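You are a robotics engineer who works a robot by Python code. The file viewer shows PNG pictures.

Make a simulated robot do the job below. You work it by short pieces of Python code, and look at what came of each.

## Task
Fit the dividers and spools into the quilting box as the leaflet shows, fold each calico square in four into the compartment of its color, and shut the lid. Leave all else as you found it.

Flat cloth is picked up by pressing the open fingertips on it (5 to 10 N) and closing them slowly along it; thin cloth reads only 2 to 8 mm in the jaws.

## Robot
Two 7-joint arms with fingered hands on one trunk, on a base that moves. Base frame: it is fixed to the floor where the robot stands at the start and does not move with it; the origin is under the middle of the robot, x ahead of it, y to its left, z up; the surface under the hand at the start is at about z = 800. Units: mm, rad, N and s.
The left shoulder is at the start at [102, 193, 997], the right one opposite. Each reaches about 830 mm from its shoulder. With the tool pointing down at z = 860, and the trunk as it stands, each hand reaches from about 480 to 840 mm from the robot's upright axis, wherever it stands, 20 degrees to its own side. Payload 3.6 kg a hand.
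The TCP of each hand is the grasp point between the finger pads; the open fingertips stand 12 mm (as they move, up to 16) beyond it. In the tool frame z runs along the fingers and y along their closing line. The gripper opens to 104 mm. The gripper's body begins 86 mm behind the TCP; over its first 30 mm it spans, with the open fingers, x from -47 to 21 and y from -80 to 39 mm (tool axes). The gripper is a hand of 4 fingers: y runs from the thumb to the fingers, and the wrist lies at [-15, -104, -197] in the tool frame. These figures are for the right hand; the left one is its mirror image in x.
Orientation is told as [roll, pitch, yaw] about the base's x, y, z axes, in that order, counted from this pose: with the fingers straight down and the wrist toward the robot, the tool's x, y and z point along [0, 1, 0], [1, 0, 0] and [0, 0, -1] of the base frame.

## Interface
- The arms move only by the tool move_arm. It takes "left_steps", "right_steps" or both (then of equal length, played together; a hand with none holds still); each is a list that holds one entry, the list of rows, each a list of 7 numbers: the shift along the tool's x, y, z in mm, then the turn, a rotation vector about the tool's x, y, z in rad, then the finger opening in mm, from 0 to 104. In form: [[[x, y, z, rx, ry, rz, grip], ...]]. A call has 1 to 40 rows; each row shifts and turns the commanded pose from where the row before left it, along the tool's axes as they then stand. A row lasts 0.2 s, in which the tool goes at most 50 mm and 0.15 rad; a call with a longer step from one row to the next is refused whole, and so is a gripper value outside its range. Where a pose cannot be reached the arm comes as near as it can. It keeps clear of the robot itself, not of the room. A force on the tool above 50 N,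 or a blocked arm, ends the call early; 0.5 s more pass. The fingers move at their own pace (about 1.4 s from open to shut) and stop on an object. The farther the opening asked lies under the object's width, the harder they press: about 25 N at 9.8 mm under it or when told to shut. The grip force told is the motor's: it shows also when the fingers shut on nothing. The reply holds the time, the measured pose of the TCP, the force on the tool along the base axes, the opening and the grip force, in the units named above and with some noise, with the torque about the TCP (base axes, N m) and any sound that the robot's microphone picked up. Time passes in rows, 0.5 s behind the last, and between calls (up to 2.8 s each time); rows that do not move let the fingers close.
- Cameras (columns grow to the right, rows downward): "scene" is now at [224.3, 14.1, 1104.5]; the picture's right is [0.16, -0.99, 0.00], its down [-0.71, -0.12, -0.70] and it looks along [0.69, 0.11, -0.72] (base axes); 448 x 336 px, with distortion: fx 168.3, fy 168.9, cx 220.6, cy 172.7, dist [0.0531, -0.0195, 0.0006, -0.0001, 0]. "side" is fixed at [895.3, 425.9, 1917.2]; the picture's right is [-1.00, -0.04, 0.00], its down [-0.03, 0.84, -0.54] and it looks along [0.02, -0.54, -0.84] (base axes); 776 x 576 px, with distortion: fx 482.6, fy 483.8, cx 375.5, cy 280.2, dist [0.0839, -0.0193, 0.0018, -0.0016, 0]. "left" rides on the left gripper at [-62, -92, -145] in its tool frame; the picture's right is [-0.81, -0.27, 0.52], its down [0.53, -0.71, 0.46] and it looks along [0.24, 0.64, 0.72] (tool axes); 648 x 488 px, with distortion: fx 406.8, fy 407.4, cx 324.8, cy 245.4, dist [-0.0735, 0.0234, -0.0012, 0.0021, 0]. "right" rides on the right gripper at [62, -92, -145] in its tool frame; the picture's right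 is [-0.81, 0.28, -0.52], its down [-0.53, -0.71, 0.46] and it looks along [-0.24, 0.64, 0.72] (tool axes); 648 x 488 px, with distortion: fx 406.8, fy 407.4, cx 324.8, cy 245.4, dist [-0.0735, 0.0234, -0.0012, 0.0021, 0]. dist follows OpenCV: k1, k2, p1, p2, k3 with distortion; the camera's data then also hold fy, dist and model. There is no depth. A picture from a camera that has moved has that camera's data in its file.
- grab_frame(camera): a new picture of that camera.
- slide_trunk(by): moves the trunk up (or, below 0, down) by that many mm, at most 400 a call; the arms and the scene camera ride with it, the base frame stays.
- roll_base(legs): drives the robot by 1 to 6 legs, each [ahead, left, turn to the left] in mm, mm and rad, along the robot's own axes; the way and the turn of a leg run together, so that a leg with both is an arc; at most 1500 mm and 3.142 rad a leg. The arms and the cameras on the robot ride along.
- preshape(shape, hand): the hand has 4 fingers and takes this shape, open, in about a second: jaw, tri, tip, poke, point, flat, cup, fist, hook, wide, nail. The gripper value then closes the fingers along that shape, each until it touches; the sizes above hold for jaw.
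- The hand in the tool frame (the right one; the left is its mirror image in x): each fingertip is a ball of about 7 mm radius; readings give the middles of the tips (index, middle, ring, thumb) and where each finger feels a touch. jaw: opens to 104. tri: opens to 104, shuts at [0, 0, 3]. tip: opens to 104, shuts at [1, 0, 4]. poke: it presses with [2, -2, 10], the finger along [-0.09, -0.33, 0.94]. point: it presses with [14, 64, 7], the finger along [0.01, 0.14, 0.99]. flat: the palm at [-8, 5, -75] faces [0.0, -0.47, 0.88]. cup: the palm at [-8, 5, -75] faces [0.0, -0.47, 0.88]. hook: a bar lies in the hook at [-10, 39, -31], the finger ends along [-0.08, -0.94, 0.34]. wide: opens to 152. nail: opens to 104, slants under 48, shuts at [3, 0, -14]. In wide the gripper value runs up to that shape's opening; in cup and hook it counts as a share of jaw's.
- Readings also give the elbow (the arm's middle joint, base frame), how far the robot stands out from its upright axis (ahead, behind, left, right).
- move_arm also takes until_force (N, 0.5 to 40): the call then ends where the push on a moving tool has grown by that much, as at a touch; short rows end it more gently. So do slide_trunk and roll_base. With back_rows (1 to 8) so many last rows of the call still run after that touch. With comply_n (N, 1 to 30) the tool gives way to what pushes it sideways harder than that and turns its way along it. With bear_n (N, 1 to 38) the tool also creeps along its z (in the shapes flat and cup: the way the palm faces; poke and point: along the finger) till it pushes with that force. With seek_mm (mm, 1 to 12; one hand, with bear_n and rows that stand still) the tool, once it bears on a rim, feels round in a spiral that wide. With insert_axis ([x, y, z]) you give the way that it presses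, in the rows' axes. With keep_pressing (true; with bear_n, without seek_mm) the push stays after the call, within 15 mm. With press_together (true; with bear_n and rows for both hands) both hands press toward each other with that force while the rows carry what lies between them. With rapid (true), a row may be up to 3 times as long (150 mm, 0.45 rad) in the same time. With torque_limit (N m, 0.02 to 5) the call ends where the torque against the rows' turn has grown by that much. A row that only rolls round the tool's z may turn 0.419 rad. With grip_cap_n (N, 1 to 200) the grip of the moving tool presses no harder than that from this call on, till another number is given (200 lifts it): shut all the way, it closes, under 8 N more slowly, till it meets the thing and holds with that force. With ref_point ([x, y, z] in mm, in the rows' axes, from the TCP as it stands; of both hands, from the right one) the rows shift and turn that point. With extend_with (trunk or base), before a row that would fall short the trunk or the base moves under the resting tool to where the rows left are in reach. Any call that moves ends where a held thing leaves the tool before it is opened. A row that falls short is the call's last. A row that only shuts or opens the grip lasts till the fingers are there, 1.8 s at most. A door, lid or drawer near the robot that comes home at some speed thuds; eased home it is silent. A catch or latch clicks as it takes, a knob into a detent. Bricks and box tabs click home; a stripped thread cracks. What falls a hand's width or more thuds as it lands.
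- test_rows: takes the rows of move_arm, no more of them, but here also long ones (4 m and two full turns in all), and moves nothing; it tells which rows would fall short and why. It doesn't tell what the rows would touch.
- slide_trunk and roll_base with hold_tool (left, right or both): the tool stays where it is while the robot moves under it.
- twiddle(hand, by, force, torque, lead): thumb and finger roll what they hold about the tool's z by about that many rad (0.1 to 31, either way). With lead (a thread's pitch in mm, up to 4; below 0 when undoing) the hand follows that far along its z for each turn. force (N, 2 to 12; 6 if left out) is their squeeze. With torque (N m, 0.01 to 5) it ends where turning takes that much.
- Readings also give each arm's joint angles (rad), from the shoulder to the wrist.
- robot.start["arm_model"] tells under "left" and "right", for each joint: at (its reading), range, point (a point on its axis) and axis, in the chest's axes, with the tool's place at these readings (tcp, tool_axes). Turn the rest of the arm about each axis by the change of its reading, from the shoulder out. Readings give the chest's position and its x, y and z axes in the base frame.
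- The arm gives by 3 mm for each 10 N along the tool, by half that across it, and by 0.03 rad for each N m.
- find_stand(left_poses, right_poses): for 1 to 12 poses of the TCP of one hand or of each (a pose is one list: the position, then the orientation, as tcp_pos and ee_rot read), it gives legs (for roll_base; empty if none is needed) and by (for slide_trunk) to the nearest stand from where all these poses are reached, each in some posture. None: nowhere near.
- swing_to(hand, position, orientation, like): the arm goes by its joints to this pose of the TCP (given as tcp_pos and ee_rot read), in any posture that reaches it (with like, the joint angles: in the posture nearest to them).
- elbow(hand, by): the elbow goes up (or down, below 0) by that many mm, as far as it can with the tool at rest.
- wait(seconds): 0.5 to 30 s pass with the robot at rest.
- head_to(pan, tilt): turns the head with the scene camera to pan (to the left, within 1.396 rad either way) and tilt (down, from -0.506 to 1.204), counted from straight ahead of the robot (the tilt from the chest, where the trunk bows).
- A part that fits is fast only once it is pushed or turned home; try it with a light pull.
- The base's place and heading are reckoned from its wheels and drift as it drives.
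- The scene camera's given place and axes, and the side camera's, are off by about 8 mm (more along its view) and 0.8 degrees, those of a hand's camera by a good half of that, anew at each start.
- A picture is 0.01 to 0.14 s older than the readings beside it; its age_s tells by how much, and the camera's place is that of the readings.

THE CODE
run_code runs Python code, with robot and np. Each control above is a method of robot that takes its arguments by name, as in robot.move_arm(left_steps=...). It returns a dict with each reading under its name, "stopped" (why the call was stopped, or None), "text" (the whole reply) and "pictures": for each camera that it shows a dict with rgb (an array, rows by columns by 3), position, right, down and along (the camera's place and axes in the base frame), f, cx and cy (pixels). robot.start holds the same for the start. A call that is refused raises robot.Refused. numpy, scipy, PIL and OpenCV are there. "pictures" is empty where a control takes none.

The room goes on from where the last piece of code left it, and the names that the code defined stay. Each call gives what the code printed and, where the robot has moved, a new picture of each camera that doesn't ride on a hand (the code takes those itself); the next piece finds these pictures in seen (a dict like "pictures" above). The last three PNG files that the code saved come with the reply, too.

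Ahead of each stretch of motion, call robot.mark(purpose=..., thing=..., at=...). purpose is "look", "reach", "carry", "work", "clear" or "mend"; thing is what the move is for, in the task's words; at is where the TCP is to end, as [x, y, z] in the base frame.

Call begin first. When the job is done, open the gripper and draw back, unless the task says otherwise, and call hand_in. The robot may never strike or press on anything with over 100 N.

Request:
begin()

```text
The code runs in /workdir/runs/start0.
t: 0.0
left_tcp_pos: [518.7, 262.5, 1037.6]
left_ee_rot: [0.001, -0.001, 0.0]
left_ft_force: [0.1, -0.6, 0.3]
left_wrist_torque: [0.01, -0.02, 0.0]
left_width: 103.7
left_finger_force: 0.2
left_shape: jaw
left_fingertips: [[-5.9, 57.6, 3.8], [10.7, 59.7, 4.0], [28.4, 59.5, -0.3], [-0.6, -58.8, 2.4]]
left_joint angles: [2.185, 0.906, -0.634, 1.88, 1.258, -2.011, 0.707]
left_elbow: [311.4, 427.7, 1011.7]
right_tcp_pos: [567.9, -124.4, 1000.4]
right_ee_rot: [-0.001, -0.001, 0.0]
right_ft_force: [-0.6, -0.5, -0.4]
right_wrist_torque: [0.02, 0.0, 0.01]
right_width: 103.5
right_finger_force: 0.1
right_shape: jaw
right_fingertips: [[5.7, 57.5, 3.3], [-11.2, 59.5, 4.4], [-28.0, 58.5, 0.3], [-0.9, -59.3, 1.7]]
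right_joint angles: [2.285, 0.614, -0.953, 1.808, -2.002, 1.894, -2.169]
right_elbow: [369.1, -354.9, 1027.2]
trunk travel left (down, up): [-225.0, 311.0]
robot x, y, heading: [0.8, 2.3, -0.004]
stands out: [644.0, 294.0, 507.0, 429.0]
chest position: [86.0, 0.4, 1009.5]
chest axes: [[0.7872, 0.0, -0.6166], [0.0, 1.0, 0.0], [0.6166, 0.0, 0.7872]]
head pan, tilt: [0.161, 0.798]
at 0 s; pictures: scene, side
```

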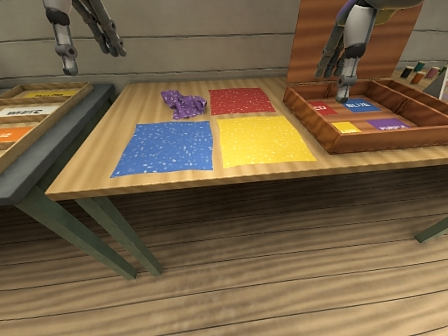

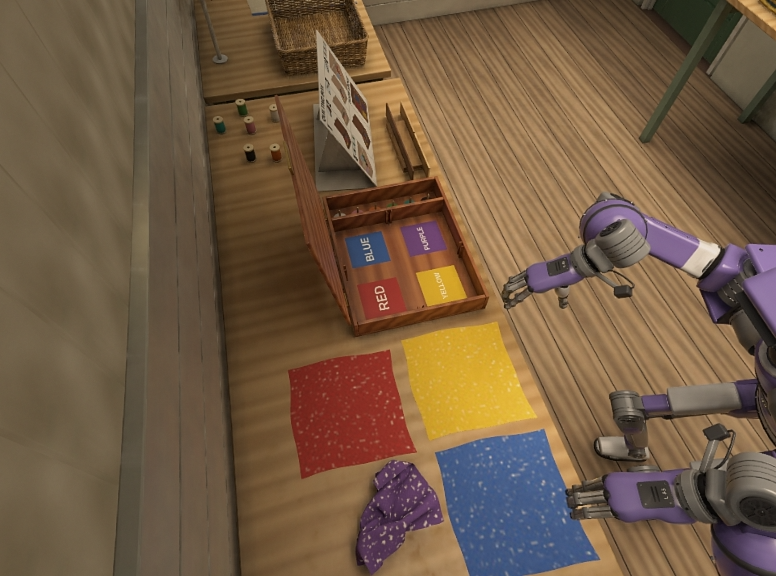

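```python
import numpy as np, cv2, os
from PIL import Image
print(os.getcwd())
print(robot.start.keys())
print(robot.start['arm_model'])
print([m for m in dir(robot) if not m.startswith('_')])
P={}
for c in ['scene','side','left','right']:
    r=robot.grab_frame(camera=c)
    P[c]=r['pictures'][c]
    print(c,{k:v for k,v in P[c].items() if k!='rgb'})
def save(name,img,scale=1,box=None):
    im=Image.fromarray(img)
    if box: im=im.crop(box)
    if scale!=1: im=im.resize((int(im.width*scale),int(im.height*scale)),Image.LANCZOS)
    im.save(name)
save('a.png',P['side']['rgb'],4,(190,20,510,350))
save('b.png',P['left']['rgb'],1.5)
save('c.png',P['right']['rgb'],1.5)
```

```text
/workdir/runs/start0
dict_keys(['stopped', 'text', 't', 'left_tcp_pos', 'left_ee_rot', 'left_ft_force', 'left_wrist_torque', 'left_width', 'left_finger_force', 'left_shape', 'left_fingertips', 'left_joint angles', 'left_elbow', 'right_tcp_pos', 'right_ee_rot', 'right_ft_force', 'right_wrist_torque', 'right_width', 'right_finger_force', 'right_shape', 'right_fingertips', 'right_joint angles', 'right_elbow', 'trunk travel left (down, up)', 'robot x, y, heading', 'stands out', 'chest position', 'chest axes', 'head pan, tilt', 'pictures', 'arm_model'])
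{'left': {'at': [2.18568, 0.9067, -0.63355, 1.88024, 1.25786, -2.0101, 0.70633], 'range': [[-1.15192, 2.96706], [-0.40143, 2.56563], [-2.56563, 2.56563], [0.03491, 2.51327], [-2.86234, 2.86234], [-2.00713, 2.00713], [-3.00197, 3.00197]], 'point': [[20.0, 124.6, 0.0], [20.0, 192.6, 0.0], [67.1, 266.3, 33.3], [174.6, 427.7, 138.0], [166.4, 392.2, 227.5], [120.6, 277.1, 379.3], [173.8, 277.1, 365.1]], 'axis': [[0.0, -1.0, 0.0], [-0.5768, 0.0, 0.8169], [-0.5035, -0.7874, -0.3556], [0.8599, -0.4968, -0.1175], [0.2335, 0.5874, -0.7749], [-0.1671, -0.7608, -0.627], [-0.9662, -0.0001, 0.2576]], 'slides': [False, False, False, False, False, False, False], 'tcp': [324.5, 262.1, 288.4], 'tool_axes': [[-0.0001, 1.0, -0.0001], [0.7873, 0.0002, 0.6166], [0.6166, 0.0, -0.7873]]}, 'right': {'at': [2.28394, 0.61383, -0.95365, 1.80816, -2.00207, 1.89281, -2.16997], 'range': [[-1.15192, 2.96706], [-0.40143, 2.56563], [-2.56563, 2.56563], [0.03491, 2.51327], [-2.86234, 2.86234], [-2.00713, 2.00713], [-3.00197, 3.00197]], 'point': [[20.0, -124.6, 0.0], [20.0, -192.6, 0.0], [77.9, -246.5, 50.1], [212.2, -352.9, 188.6], [214.1, -292.5, 264.0], [181.2, -139.0, 381.2], [234.3, -139.0, 367.0]], 'axis': [[0.0, -1.0, 0.0], [0.6542, 0.0, -0.7563], [0.6182, -0.5761, 0.5348], [-0.7857, -0.4731, 0.3987], [-0.1681, 0.7834, 0.5984], [-0.2125, 0.5639, -0.798], [0.9663, -0.0001, -0.2574]], 'slides': [False, False, False, False, False, False, False], 'tcp': [385.0, -124.1, 290.3], 'tool_axes': [[0.0001, 1.0, -0.0001], [0.7871, 0.0, 0.6168], [0.6168, -0.0001, -0.7871]]}}
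['Refused', 'start']
scene {'position': array([ 224.3,   14.1, 1104.5]), 'right': array([ 0.1606, -0.987 ,  0.    ]), 'down': array([-0.7067, -0.115 , -0.6982]), 'along': array([ 0.6891,  0.1121, -0.7159]), 'f': 168.3, 'cx': 220.6, 'cy': 172.7, 'fy': 168.9, 'dist': array([ 0.0531, -0.0195,  0.0006, -0.0001,  0.    ]), 'model': 'radial', 'age_s': 0.026}
side {'position': array([ 895.3,  425.9, 1917.2]), 'right': array([-0.9994, -0.0354,  0.    ]), 'down': array([-0.0297,  0.8387, -0.5439]), 'along': array([ 0.0193, -0.5435, -0.8392]), 'f': 482.6, 'cx': 375.5, 'cy': 280.2, 'fy': 483.8, 'dist': array([ 0.0839, -0.0193,  0.0018, -0.0016,  0.    ]), 'model': 'radial', 'age_s': 0.019}
left {'position': array([ 427.5,  199.7, 1181.5]), 'right': array([-0.2757, -0.8101, -0.5175]), 'down': array([-0.713 ,  0.5334, -0.4551]), 'along': array([ 0.6447,  0.2435, -0.7246]), 'f': 406.8, 'cx': 324.8, 'cy': 245.4, 'fy': 407.4, 'dist': array([-0.0735,  0.0234, -0.0012,  0.0021,  0.    ]), 'model': 'radial', 'age_s': 0.05}
right {'position': array([ 476.6,  -61.8, 1146.5]), 'right': array([ 0.2758, -0.8104,  0.5168]), 'down': array([-0.7136, -0.5329, -0.4548]), 'along': array([ 0.6439, -0.2434, -0.7253]), 'f': 406.8, 'cx': 324.8, 'cy': 245.4, 'fy': 407.4, 'dist': array([-0.0735,  0.0234, -0.0012,  0.0021,  0.    ]), 'model': 'radial', 'age_s': 0.03}
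at 0 s; pictures: a.png, b.png, c.png
```

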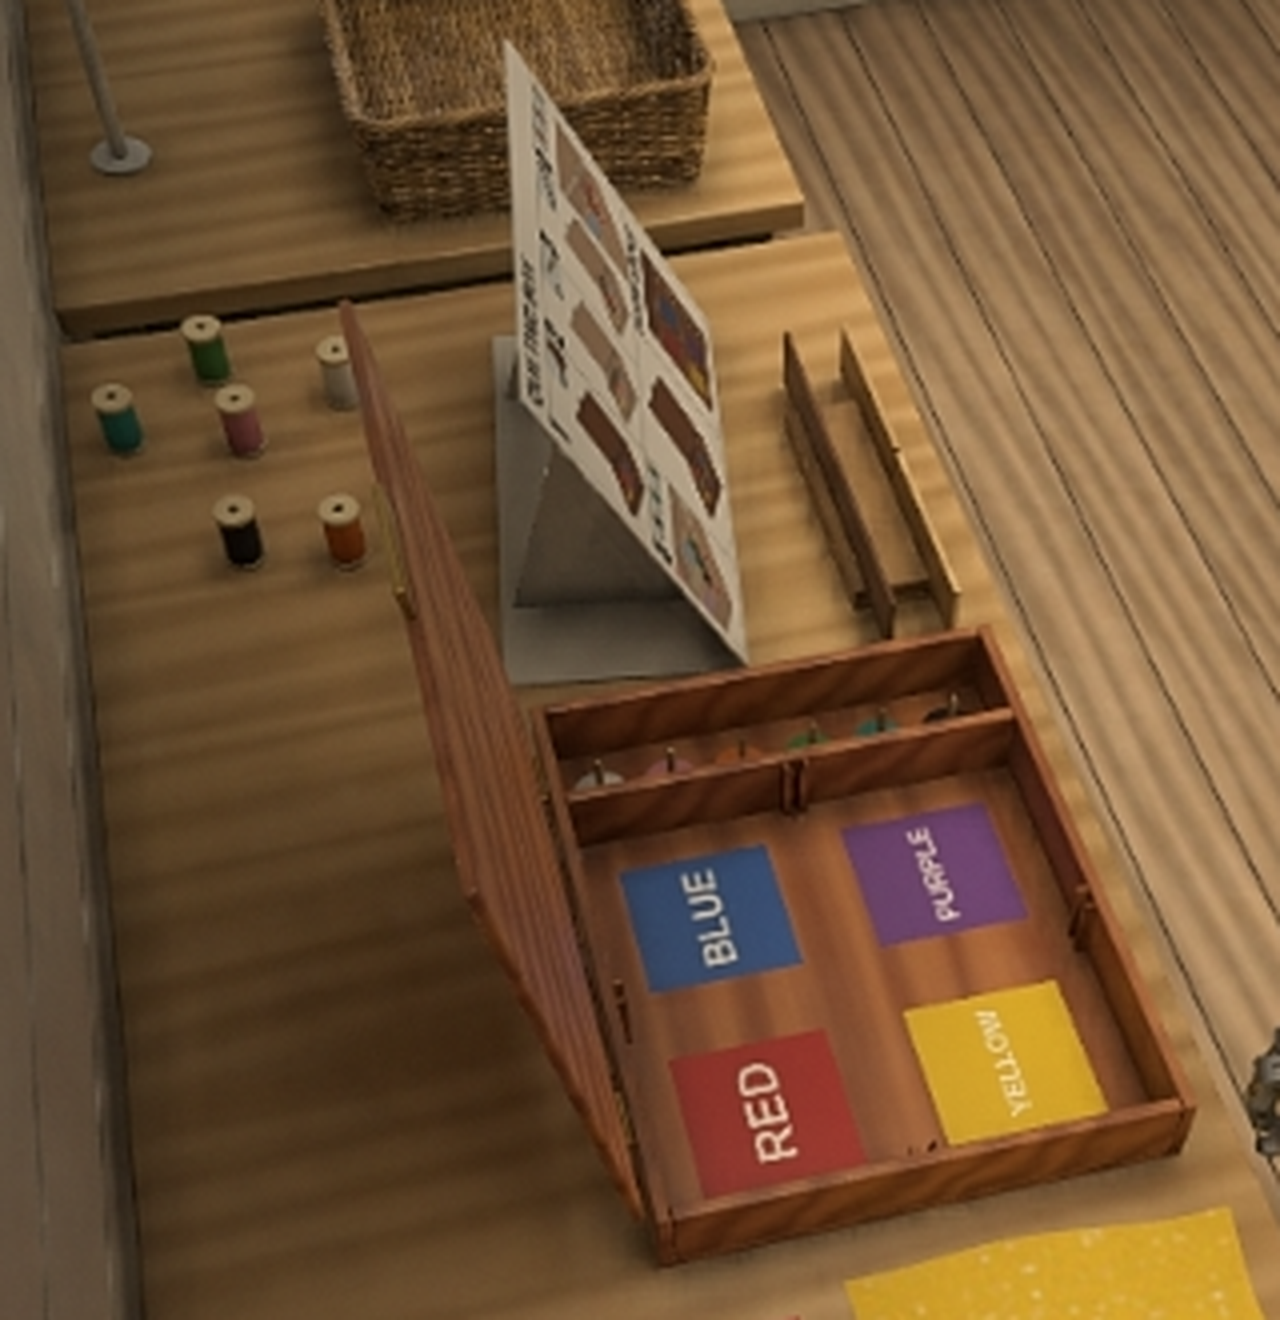

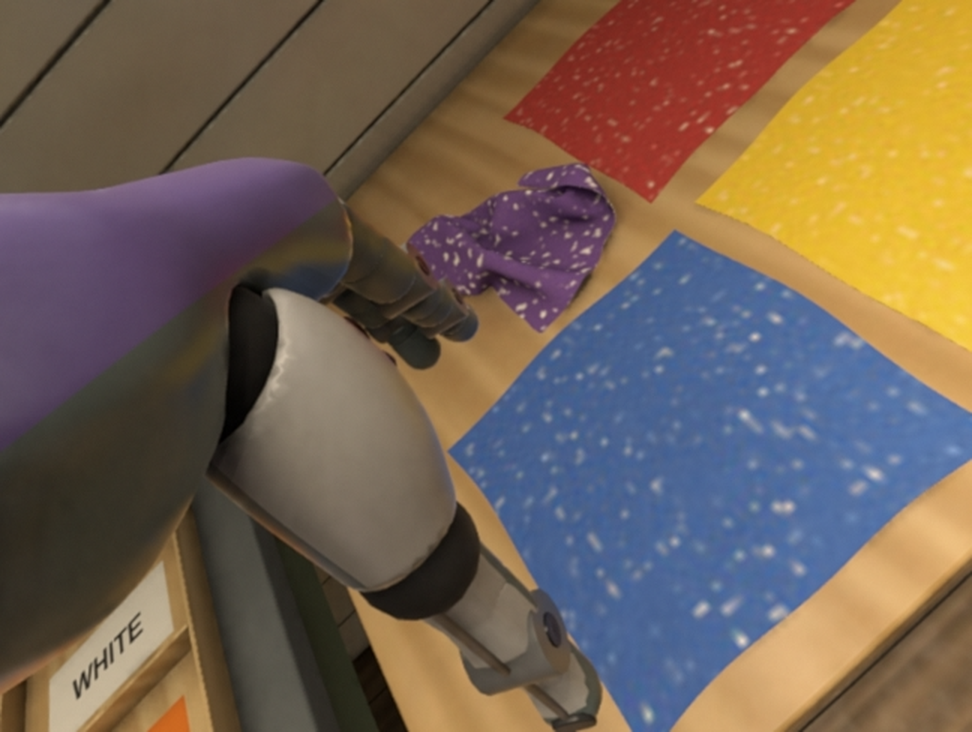

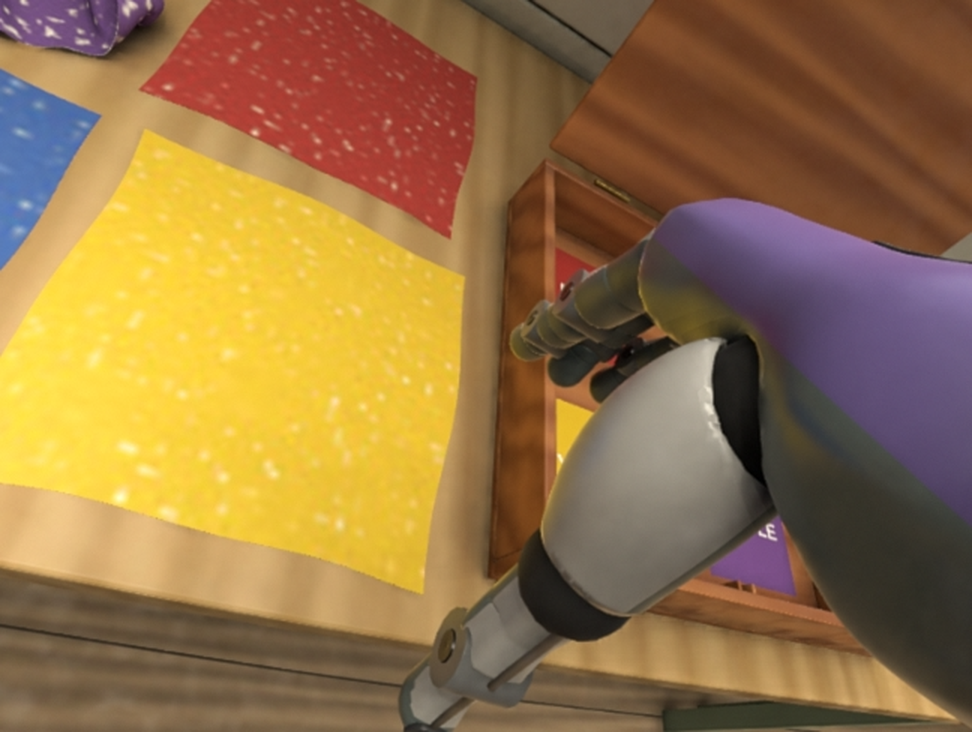

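```python
from scipy.spatial.transform import Rotation as Rot
def K(c): return np.array([[c['f'],0,c['cx']],[0,c['fy'],c['cy']],[0,0,1.]])
def Rc(c):
    M=np.array([c['right'],c['down'],c['along']],float)
    u,s,vt=np.linalg.svd(M); return u@vt
def proj(c,p):
    p=np.atleast_2d(np.array(p,float))
    q=(p-c['position'])@Rc(c).T
    x=q[:,0]/q[:,2];y=q[:,1]/q[:,2]
    k1,k2,p1,p2,k3=c['dist']; r2=x*x+y*y
    f=1+k1*r2+k2*r2**2+k3*r2**3
    xd=x*f+2*p1*x*y+p2*(r2+2*x*x); yd=y*f+p1*(r2+2*y*y)+2*p2*x*y
    return np.c_[c['f']*xd+c['cx'],c['fy']*yd+c['cy']]
def ray(c,uv):
    uv=np.array(uv,float).reshape(-1,1,2)
    n=cv2.undistortPointsIter(uv,K(c),np.array(c['dist'],float),None,None,(3,50,1e-9)).reshape(-1,2)
    d=np.c_[n,np.ones(len(n))]@Rc(c)
    return d/np.linalg.norm(d,axis=1)[:,None]
def bp(c,uv,z):
    d=ray(c,uv); t=(z-c['position'][2])/d[:,2]
    return c['position']+d*t[:,None]
def tri(obs):
    A=np.zeros((3,3));b=np.zeros(3)
    for c,uv in obs:
        d=ray(c,uv)[0];M=np.eye(3)-np.outer(d,d);A+=M;b+=M@c['position']
    p=np.linalg.solve(A,b)
    res=[np.linalg.norm(np.cross(p-c['position'],ray(c,uv)[0])) for c,uv in obs]
    return p,np.round(res,1)
def ortho(c,z,xr,yr,s=1.0,grid=50,name=None):
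    # top view: up = +x, right = -y
    xs=np.arange(xr[1],xr[0],-1/s);ys=np.arange(yr[1],yr[0],-1/s)
    Y,X=np.meshgrid(ys,xs)
    pts=np.c_[X.ravel(),Y.ravel(),np.full(X.size,z)]
    uv=proj(c,pts).astype(np.float32)
    q=(pts-c['position'])@Rc(c).T
    uv[(q[:,2]<=0)|(np.hypot(q[:,0],q[:,1])>1.75*q[:,2])]=-10
    im=cv2.remap(c['rgb'],uv[:,0].reshape(X.shape),uv[:,1].reshape(X.shape),cv2.INTER_CUBIC)
    im=np.ascontiguousarray(im)
    if grid:
        ov=im.copy()
        for x in np.arange(np.ceil(xr[0]/grid)*grid,xr[1],grid):
            v=int(round((xr[1]-x)*s));cv2.line(ov,(0,v),(im.shape[1],v),(255,255,255),1);cv2.putText(im,str(int(x)),(2,v-2),0,0.4,(0,255,255),1);cv2.putText(ov,str(int(x)),(2,v-2),0,0.4,(0,255,255),1)
        for y in np.arange(np.ceil(yr[0]/grid)*grid,yr[1],grid):
            u=int(round((yr[1]-y)*s));cv2.line(ov,(u,0),(u,im.shape[0]),(255,255,255),1);cv2.putText(im,str(int(y)),(u+2,12),0,0.4,(0,255,255),1);cv2.putText(ov,str(int(y)),(u+2,12),0,0.4,(0,255,255),1)
        im=cv2.addWeighted(im,0.75,ov,0.25,0)
    if name: Image.fromarray(im).save(name)
    return im
ortho(P['side'],800,(350,1300),(-1150,550),0.9,100,'a.png')
ortho(P['scene'],800,(350,1300),(-1150,550),0.9,100,'b.png')
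save('c.png',P['scene']['rgb'],3)
```

```text
at 0 s; pictures: a.png, b.png, c.png
```

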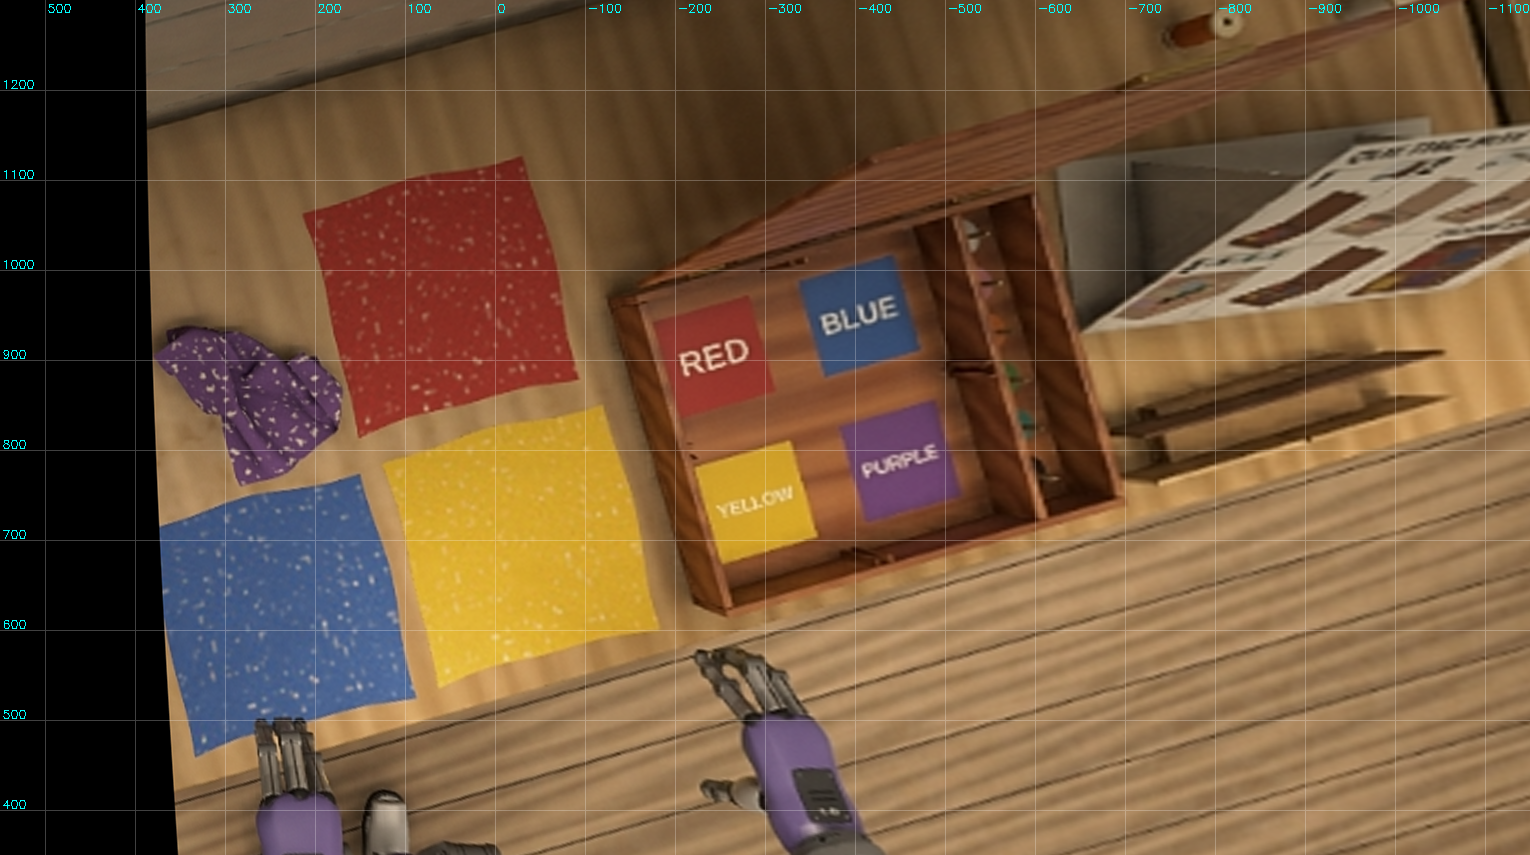

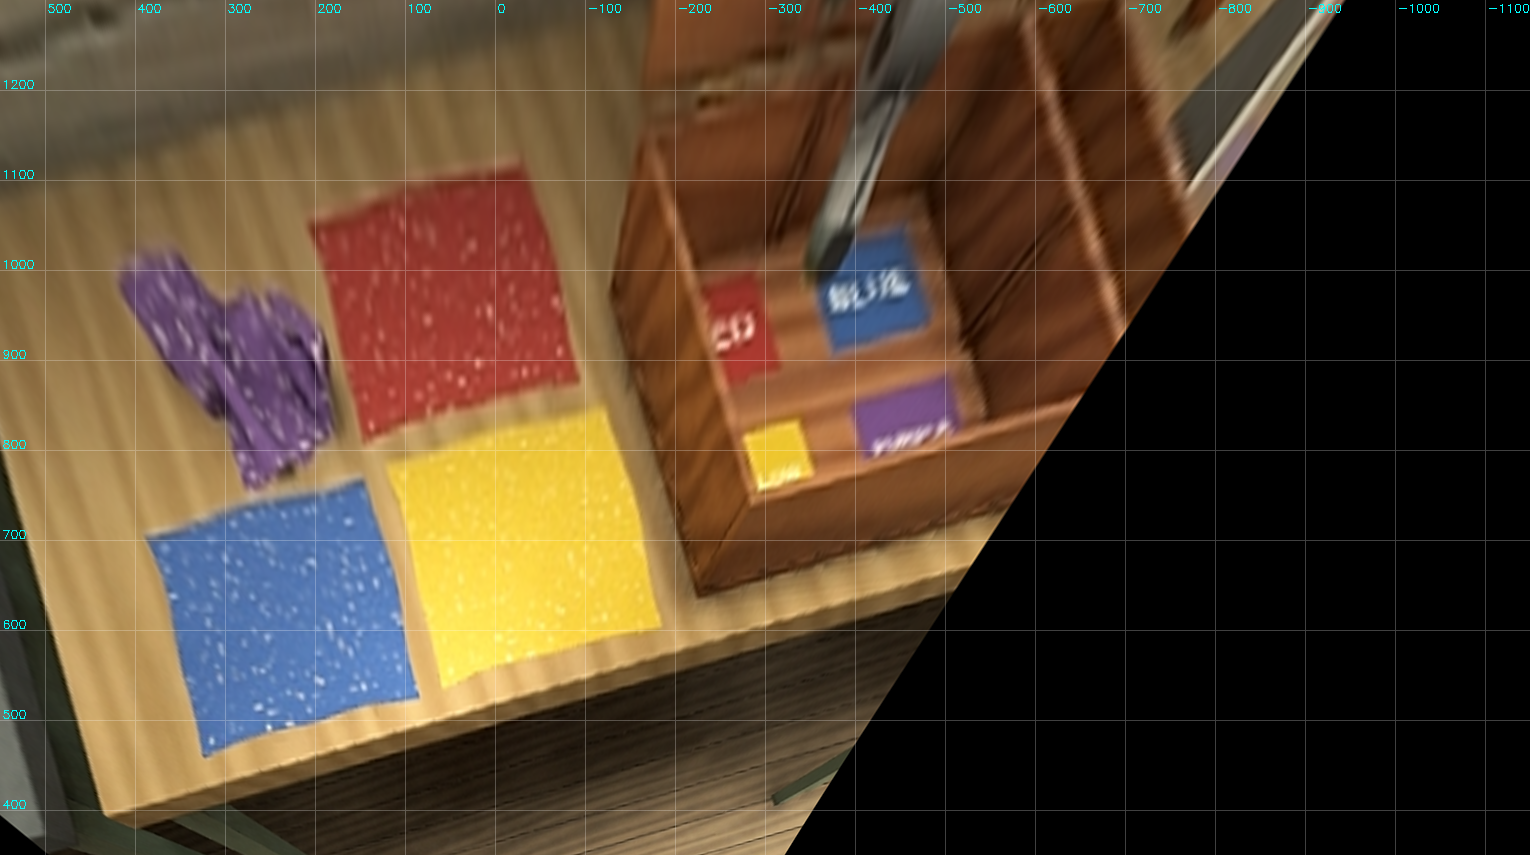

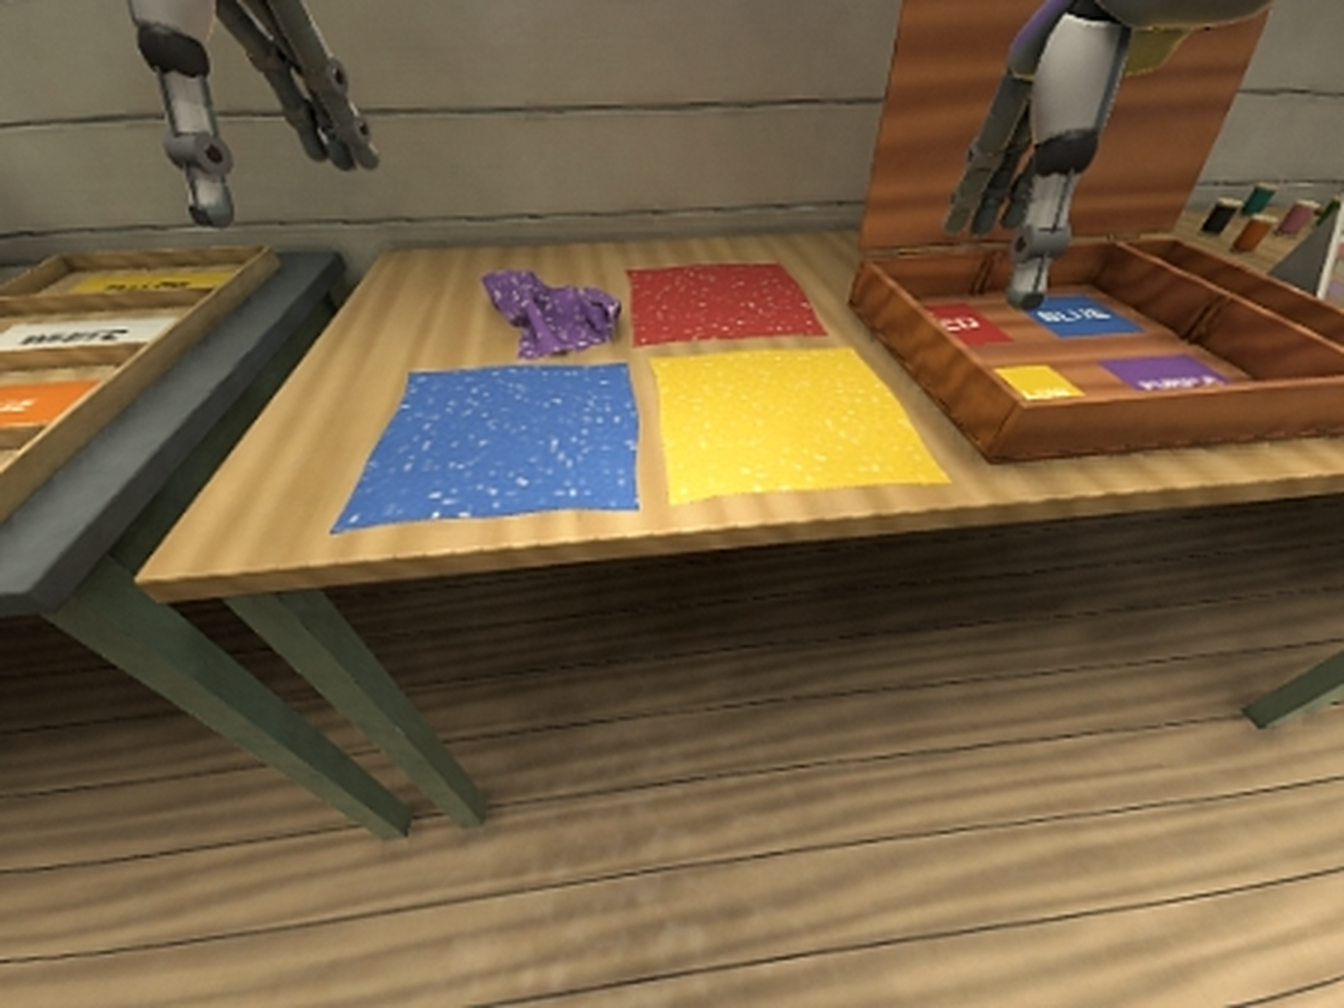

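```python
def grab(c,n=1):
    ps=[robot.grab_frame(camera=c)['pictures'][c] for i in range(n)]
    p=dict(ps[-1])
    if n>1: p['rgb']=np.clip(np.mean([q['rgb'].astype(float) for q in ps],0)+.5,0,255).astype(np.uint8)
    return p
S0=grab('side',8)
src=np.float32([[320,120.5],[316.2,30],[367.5,100],[377,185.5]])-0.4
dst=np.float32([[0,0],[1200,0],[1200,900],[0,900]])
H=cv2.getPerspectiveTransform(src,dst)
Image.fromarray(cv2.warpPerspective(S0['rgb'],H,(1200,900),flags=cv2.INTER_CUBIC)).save('a.png')
save('b.png',S0['rgb'],10,(370,85,450,195))
save('c.png',S0['rgb'],9,(315,165,465,260))
print(robot.grab_frame(camera='side')['text'])
```

```text
taken
at 0 s; pictures: a.png, b.png, c.png
```

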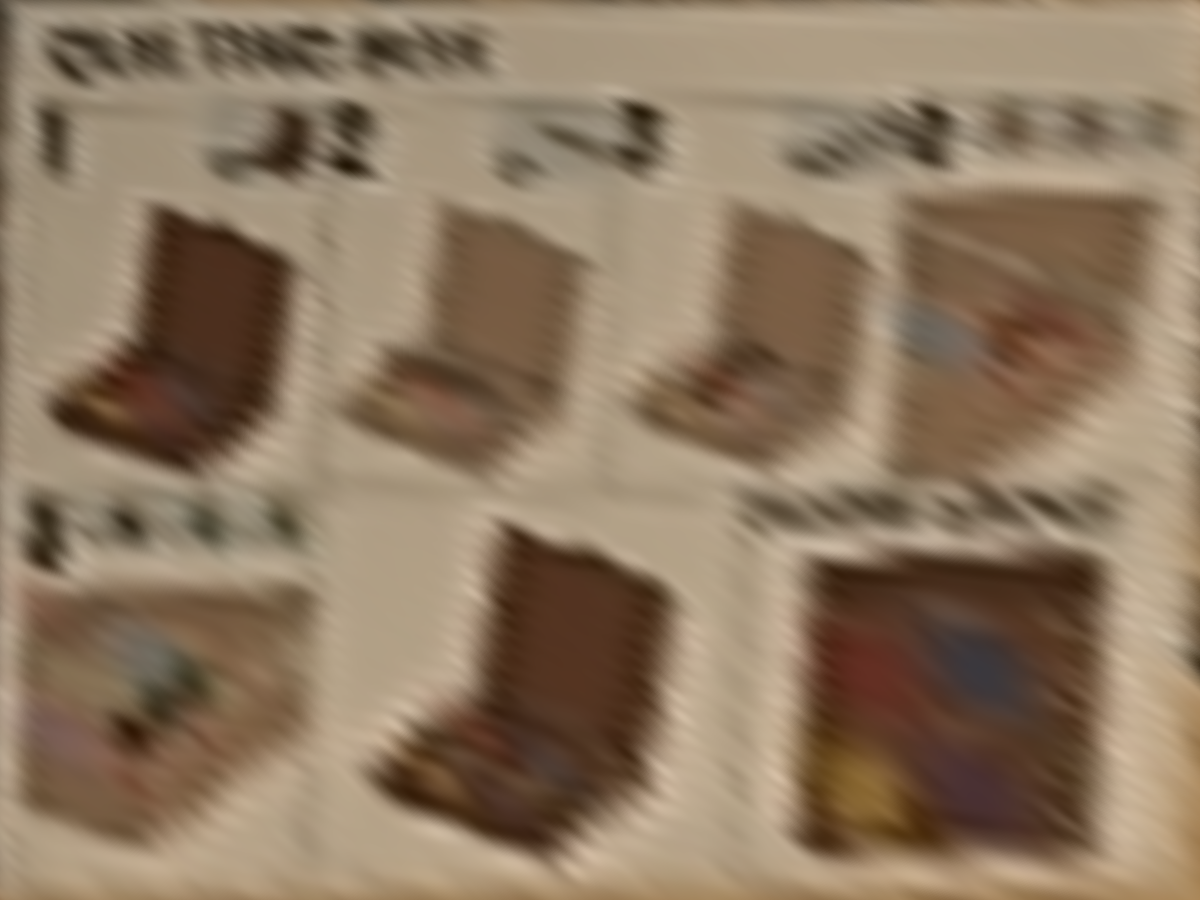

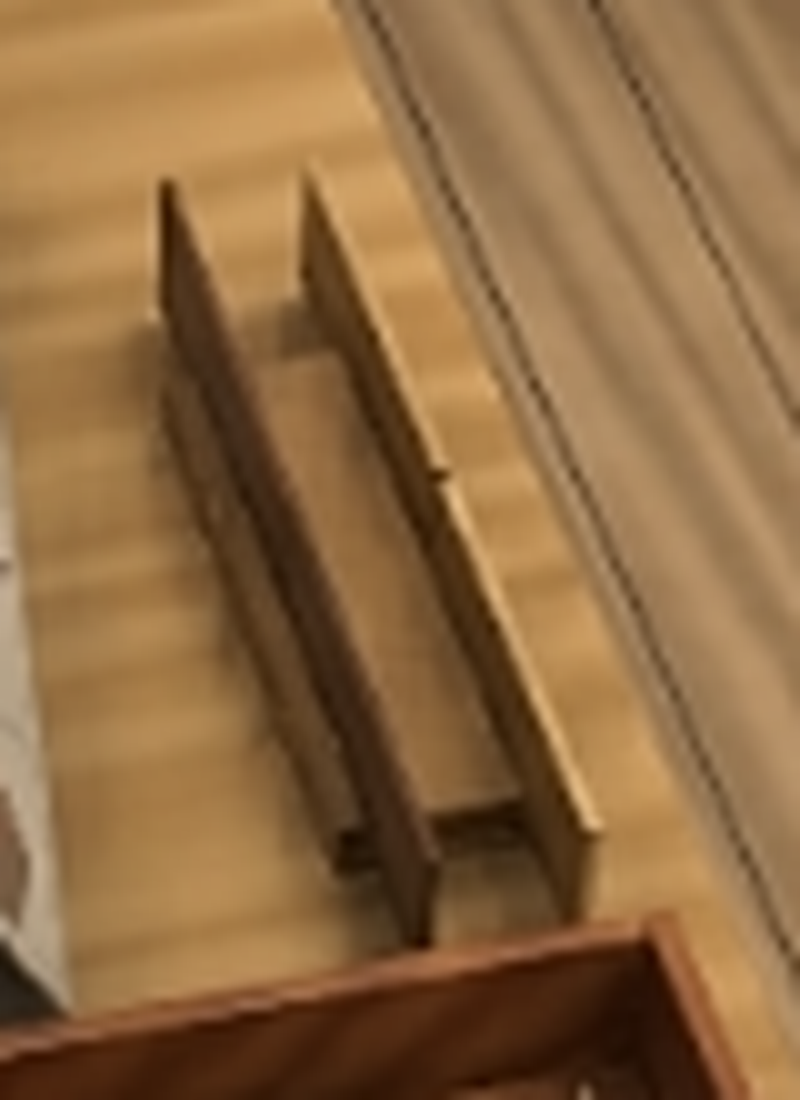

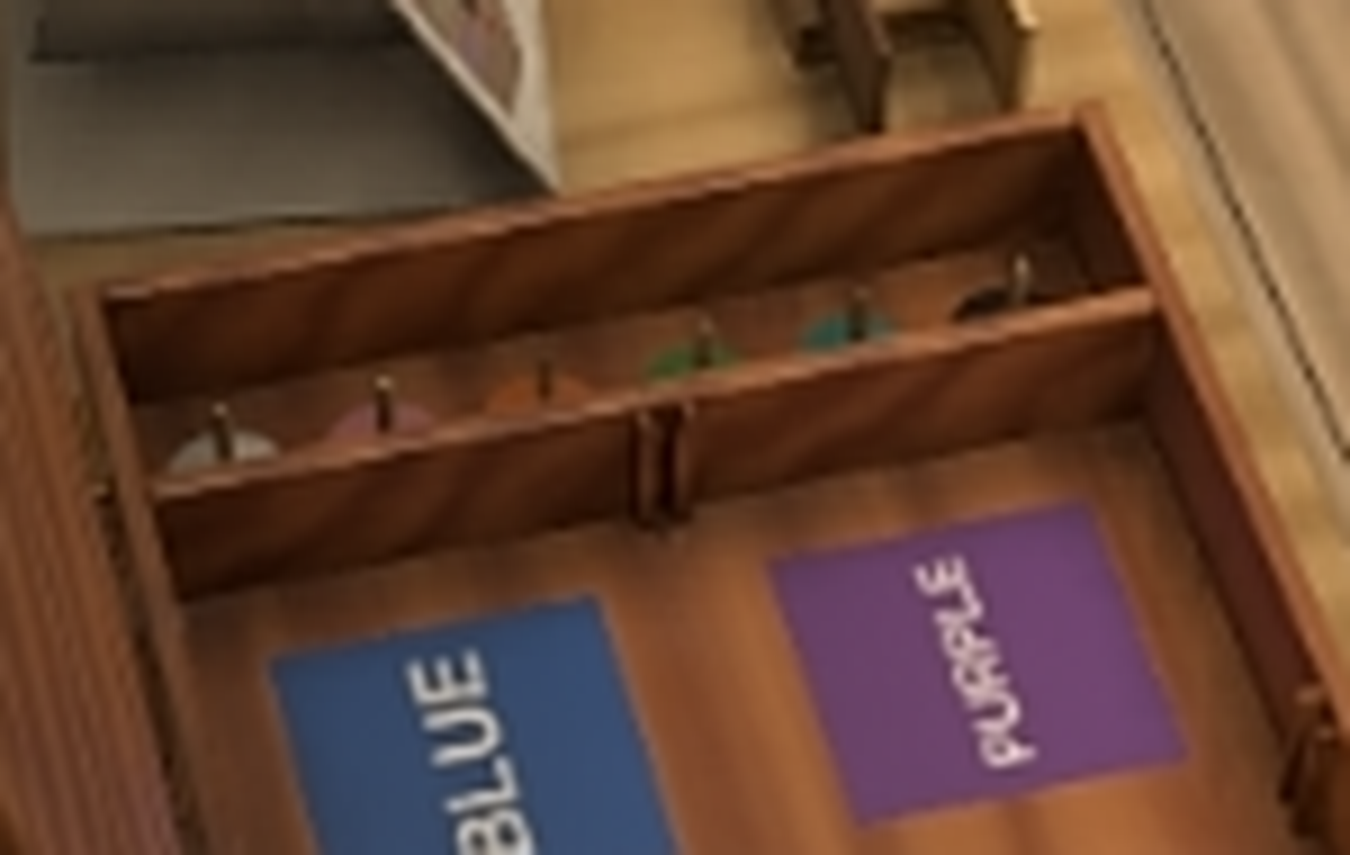

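```python
TH=0.272
def Rz(a): return np.array([[np.cos(a),-np.sin(a),0],[np.sin(a),np.cos(a),0],[0,0,1.]])
def t2b(p): return np.array(p,float)@Rz(TH).T
def b2t(p): return np.array(p,float)@Rz(TH)
def camT(c):
    d=dict(c)
    for k in ['position','right','down','along']: d[k]=b2t(c[k])
    return d
ST=camT(S0)
ortho(ST,800,(400,1300),(-1500,400),0.85,100,'a.png')
save('b.png',S0['rgb'],8,(195,80,345,200))
print('edge',bp(ST,[(401,80),(450,190),(500,300),(610,550)],800))
# leaflet
print('leaflet bottom',bp(ST,[(377,185.5),(367.5,100)],803))
print('stand base',bp(ST,[(317,190),(313,104)],803))
print('spool bases',bp(ST,[(251,159),(276,159.5),(251,131),(221,131),(243,113),(275,120)],800))
```

```text
edge [[  507.66138573 -1370.62331654   800.        ]
 [  502.09794297  -805.45323174   800.        ]
 [  497.98155516  -395.04919238   800.        ]
 [  504.81545074   188.23489084   800.        ]]
leaflet bottom [[  719.98195477  -875.11534512   803.        ]
 [  655.16683964 -1285.06981454   803.        ]]
stand base [[  906.33883603  -899.91279768   803.        ]
 [  848.50470469 -1307.72898719   803.        ]]
spool bases [[ 1090.68627132 -1085.20367067   800.        ]
 [ 1012.45518133 -1065.03063223   800.        ]
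 [ 1076.41943978 -1219.11051014   800.        ]
 [ 1174.07919558 -1240.66909577   800.        ]
 [ 1093.37222718 -1317.20298126   800.        ]
 [  990.33573022 -1257.02574544   800.        ]]
at 0 s; pictures: a.png, b.png
```

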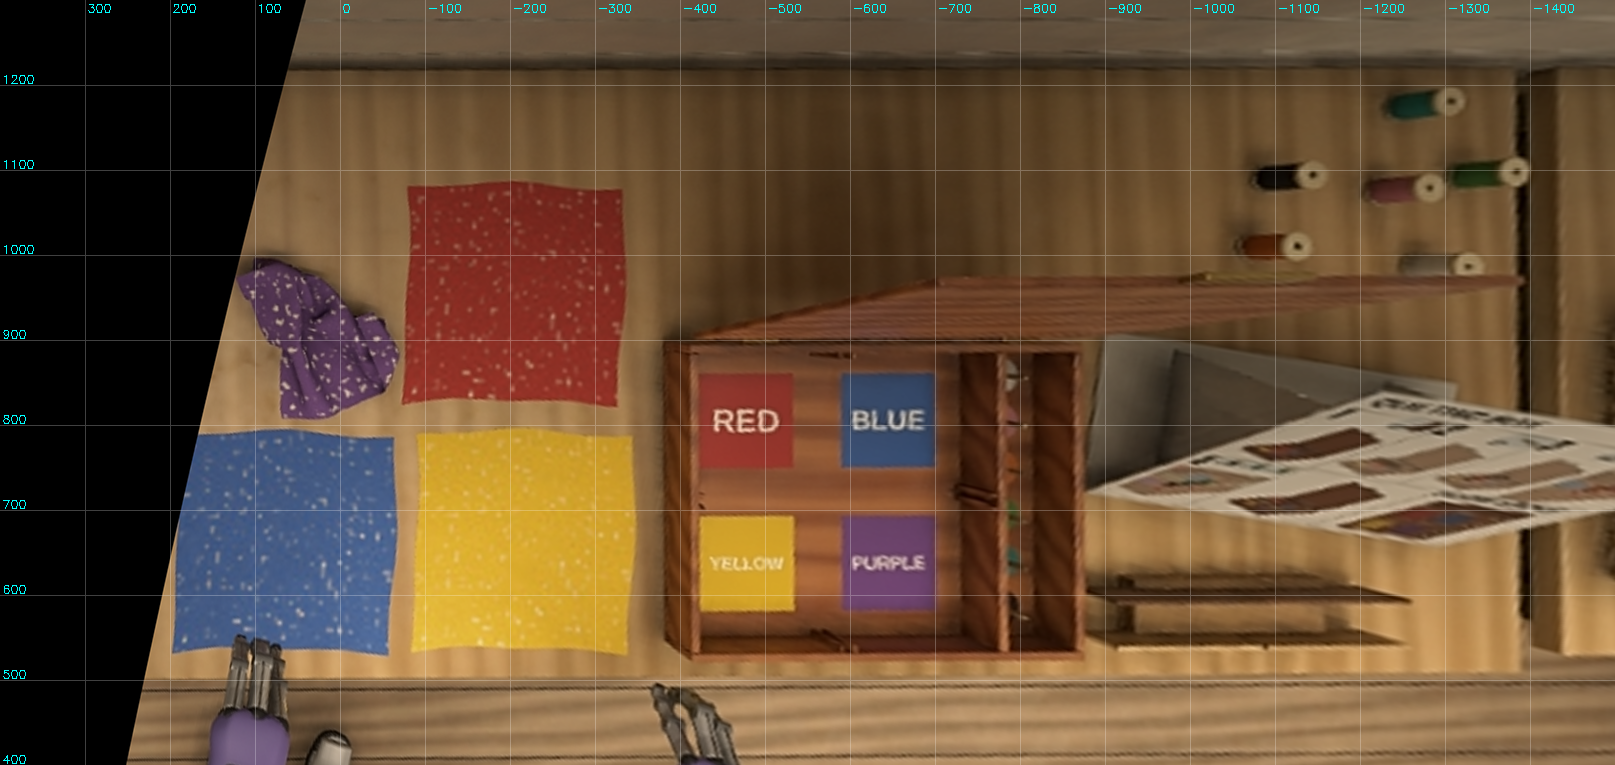

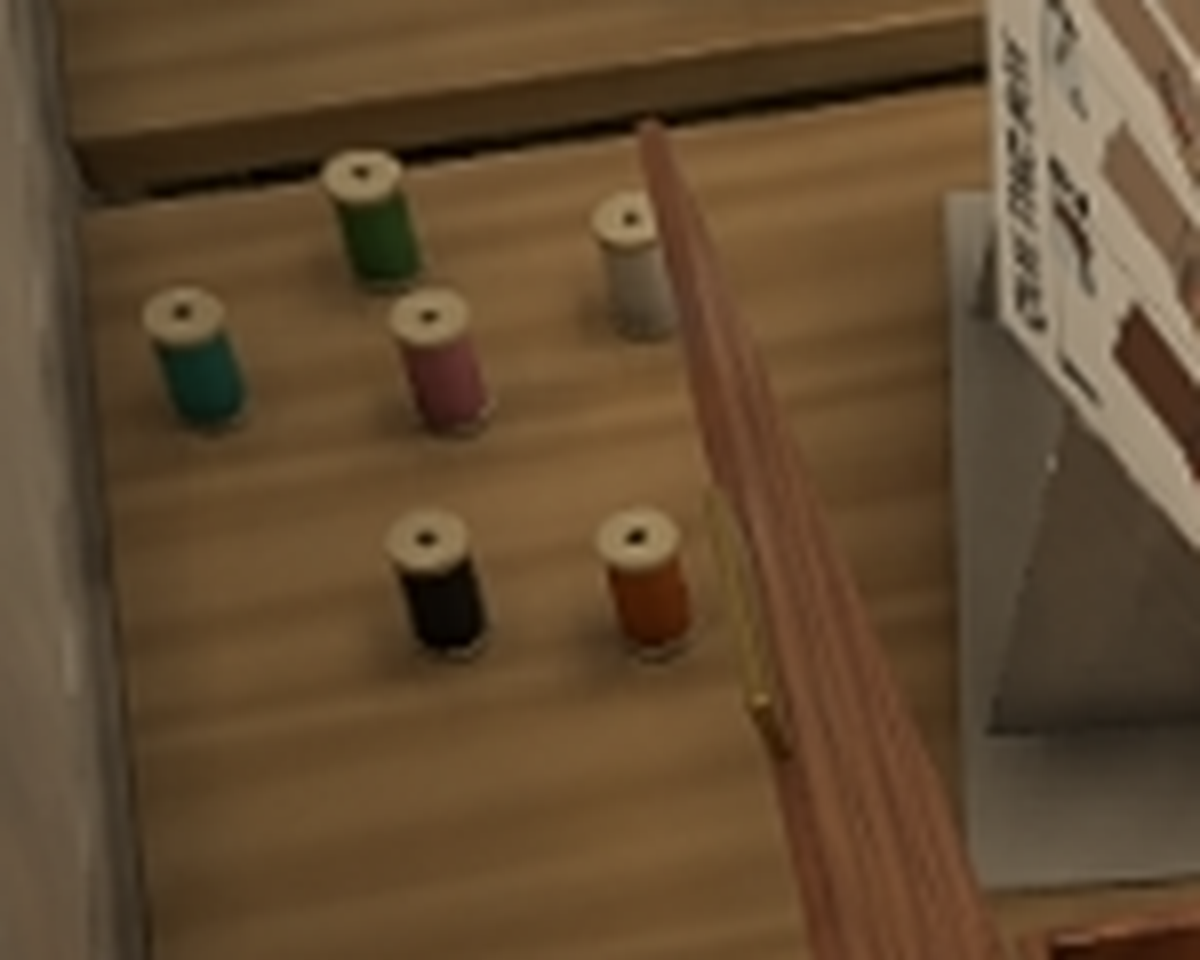

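```python
def plane_hit(c,uv,p0,n):
    d=ray(c,uv); n=np.array(n,float); t=((np.array(p0)-c['position'])@n)/(d@n); return c['position']+d*t[:,None]
bl,br=bp(ST,[(377,185.5),(367.5,100)],803)
e=(br-bl)/np.linalg.norm(br-bl)
print('leaflet TL',plane_hit(ST,[(320,120.5)],bl,e),'TR',plane_hit(ST,[(316.2,30)],br,e))
SC=camT(P['scene']);RT=camT(P['right']);LT=camT(P['left'])
print('box FL bottom',tri([(ST,(484.5,308)),(SC,(330.5,154))]))
print('box FL top',tri([(ST,(488,295.5)),(SC,(340,135))]))
print('box BL top',tri([(ST,(354,322.5)),(SC,(287.3,87)),(RT,(365,107))]))
print('lid TL',plane_hit(ST,[(307.5,243)],(0,-385,0),(0,1,0)),'TR',plane_hit(ST,[(276,95)],(0,-812,0),(0,1,0)))
print('foot',bp(S0,[(594,447)],30), 'knee?')
for nm,p in dict(teal=(1174,-1240),black=(1090,-1085),orange=(1012,-1065),green=(1093,-1317)).items():
    q=t2b([p[0],p[1],835])
    for pitch in [0,-0.6,-1.1]:
        R=Rz(TH)@Rot.from_euler('y',pitch).as_matrix()
        try:
            r=robot.find_stand(right_poses=[list(q)+list(Rot.from_matrix(R).as_euler('xyz'))])
            print(nm,pitch,r['text'])
        except Exception as ex: print(ex)
save('a.png',S0['rgb'],3,(480,170,776,576))
save('b.png',S0['rgb'],4,(180,0,460,130))
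```

```text
leaflet TL [[ 871.25381924 -899.03191158 1058.06931194]] TR [[  808.35448064 -1309.2892714   1059.29863296]]
box FL bottom (array([ 547.28017942, -381.67094902,  804.90589365]), array([2.5, 2.5]))
box FL top (array([ 549.97928484, -381.93628819,  863.93344334]), array([0.2, 0.2]))
box BL top (array([ 897.89900124, -389.54353453,  861.05784067]), array([2. , 5.4, 7.1]))
lid TL [[ 971.53966462 -385.         1208.61593482]] TR [[ 971.92296793 -812.         1213.86466965]]
foot [[ 95.54581199 -86.02761207  30.        ]] knee?
teal 0 legs: [[750.0, -825.0, 0.0], [0.0, 0.0, 0.262]]
by: 100.0
teal -0.6 legs: [[675.0, -750.0, 0.0], [0.0, 0.0, 0.262]]
by: 0.0
teal -1.1 legs: [[675.0, -750.0, 0.0], [0.0, 0.0, 0.262]]
by: 0.0
black 0 legs: [[675.0, -600.0, 0.0], [0.0, 0.0, 0.262]]
by: 100.0
black -0.6 legs: [[600.0, -600.0, 0.0]]
by: 0.0
black -1.1 legs: [[600.0, -600.0, 0.0]]
by: 0.0
orange 0 legs: [[600.0, -600.0, 0.0]]
by: 0.0
orange -0.6 legs: [[525.0, -450.0, 0.0]]
by: 0.0
orange -1.1 legs: [[525.0, -525.0, 0.0]]
by: 0.0
green 0 legs: [[675.0, -825.0, 0.0], [0.0, 0.0, 0.262]]
by: 0.0
green -0.6 legs: [[675.0, -825.0, 0.0]]
by: 0.0
green -1.1 legs: [[675.0, -825.0, 0.0]]
by: 0.0
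at 0 s; pictures: scene, side, a.png, b.png
```

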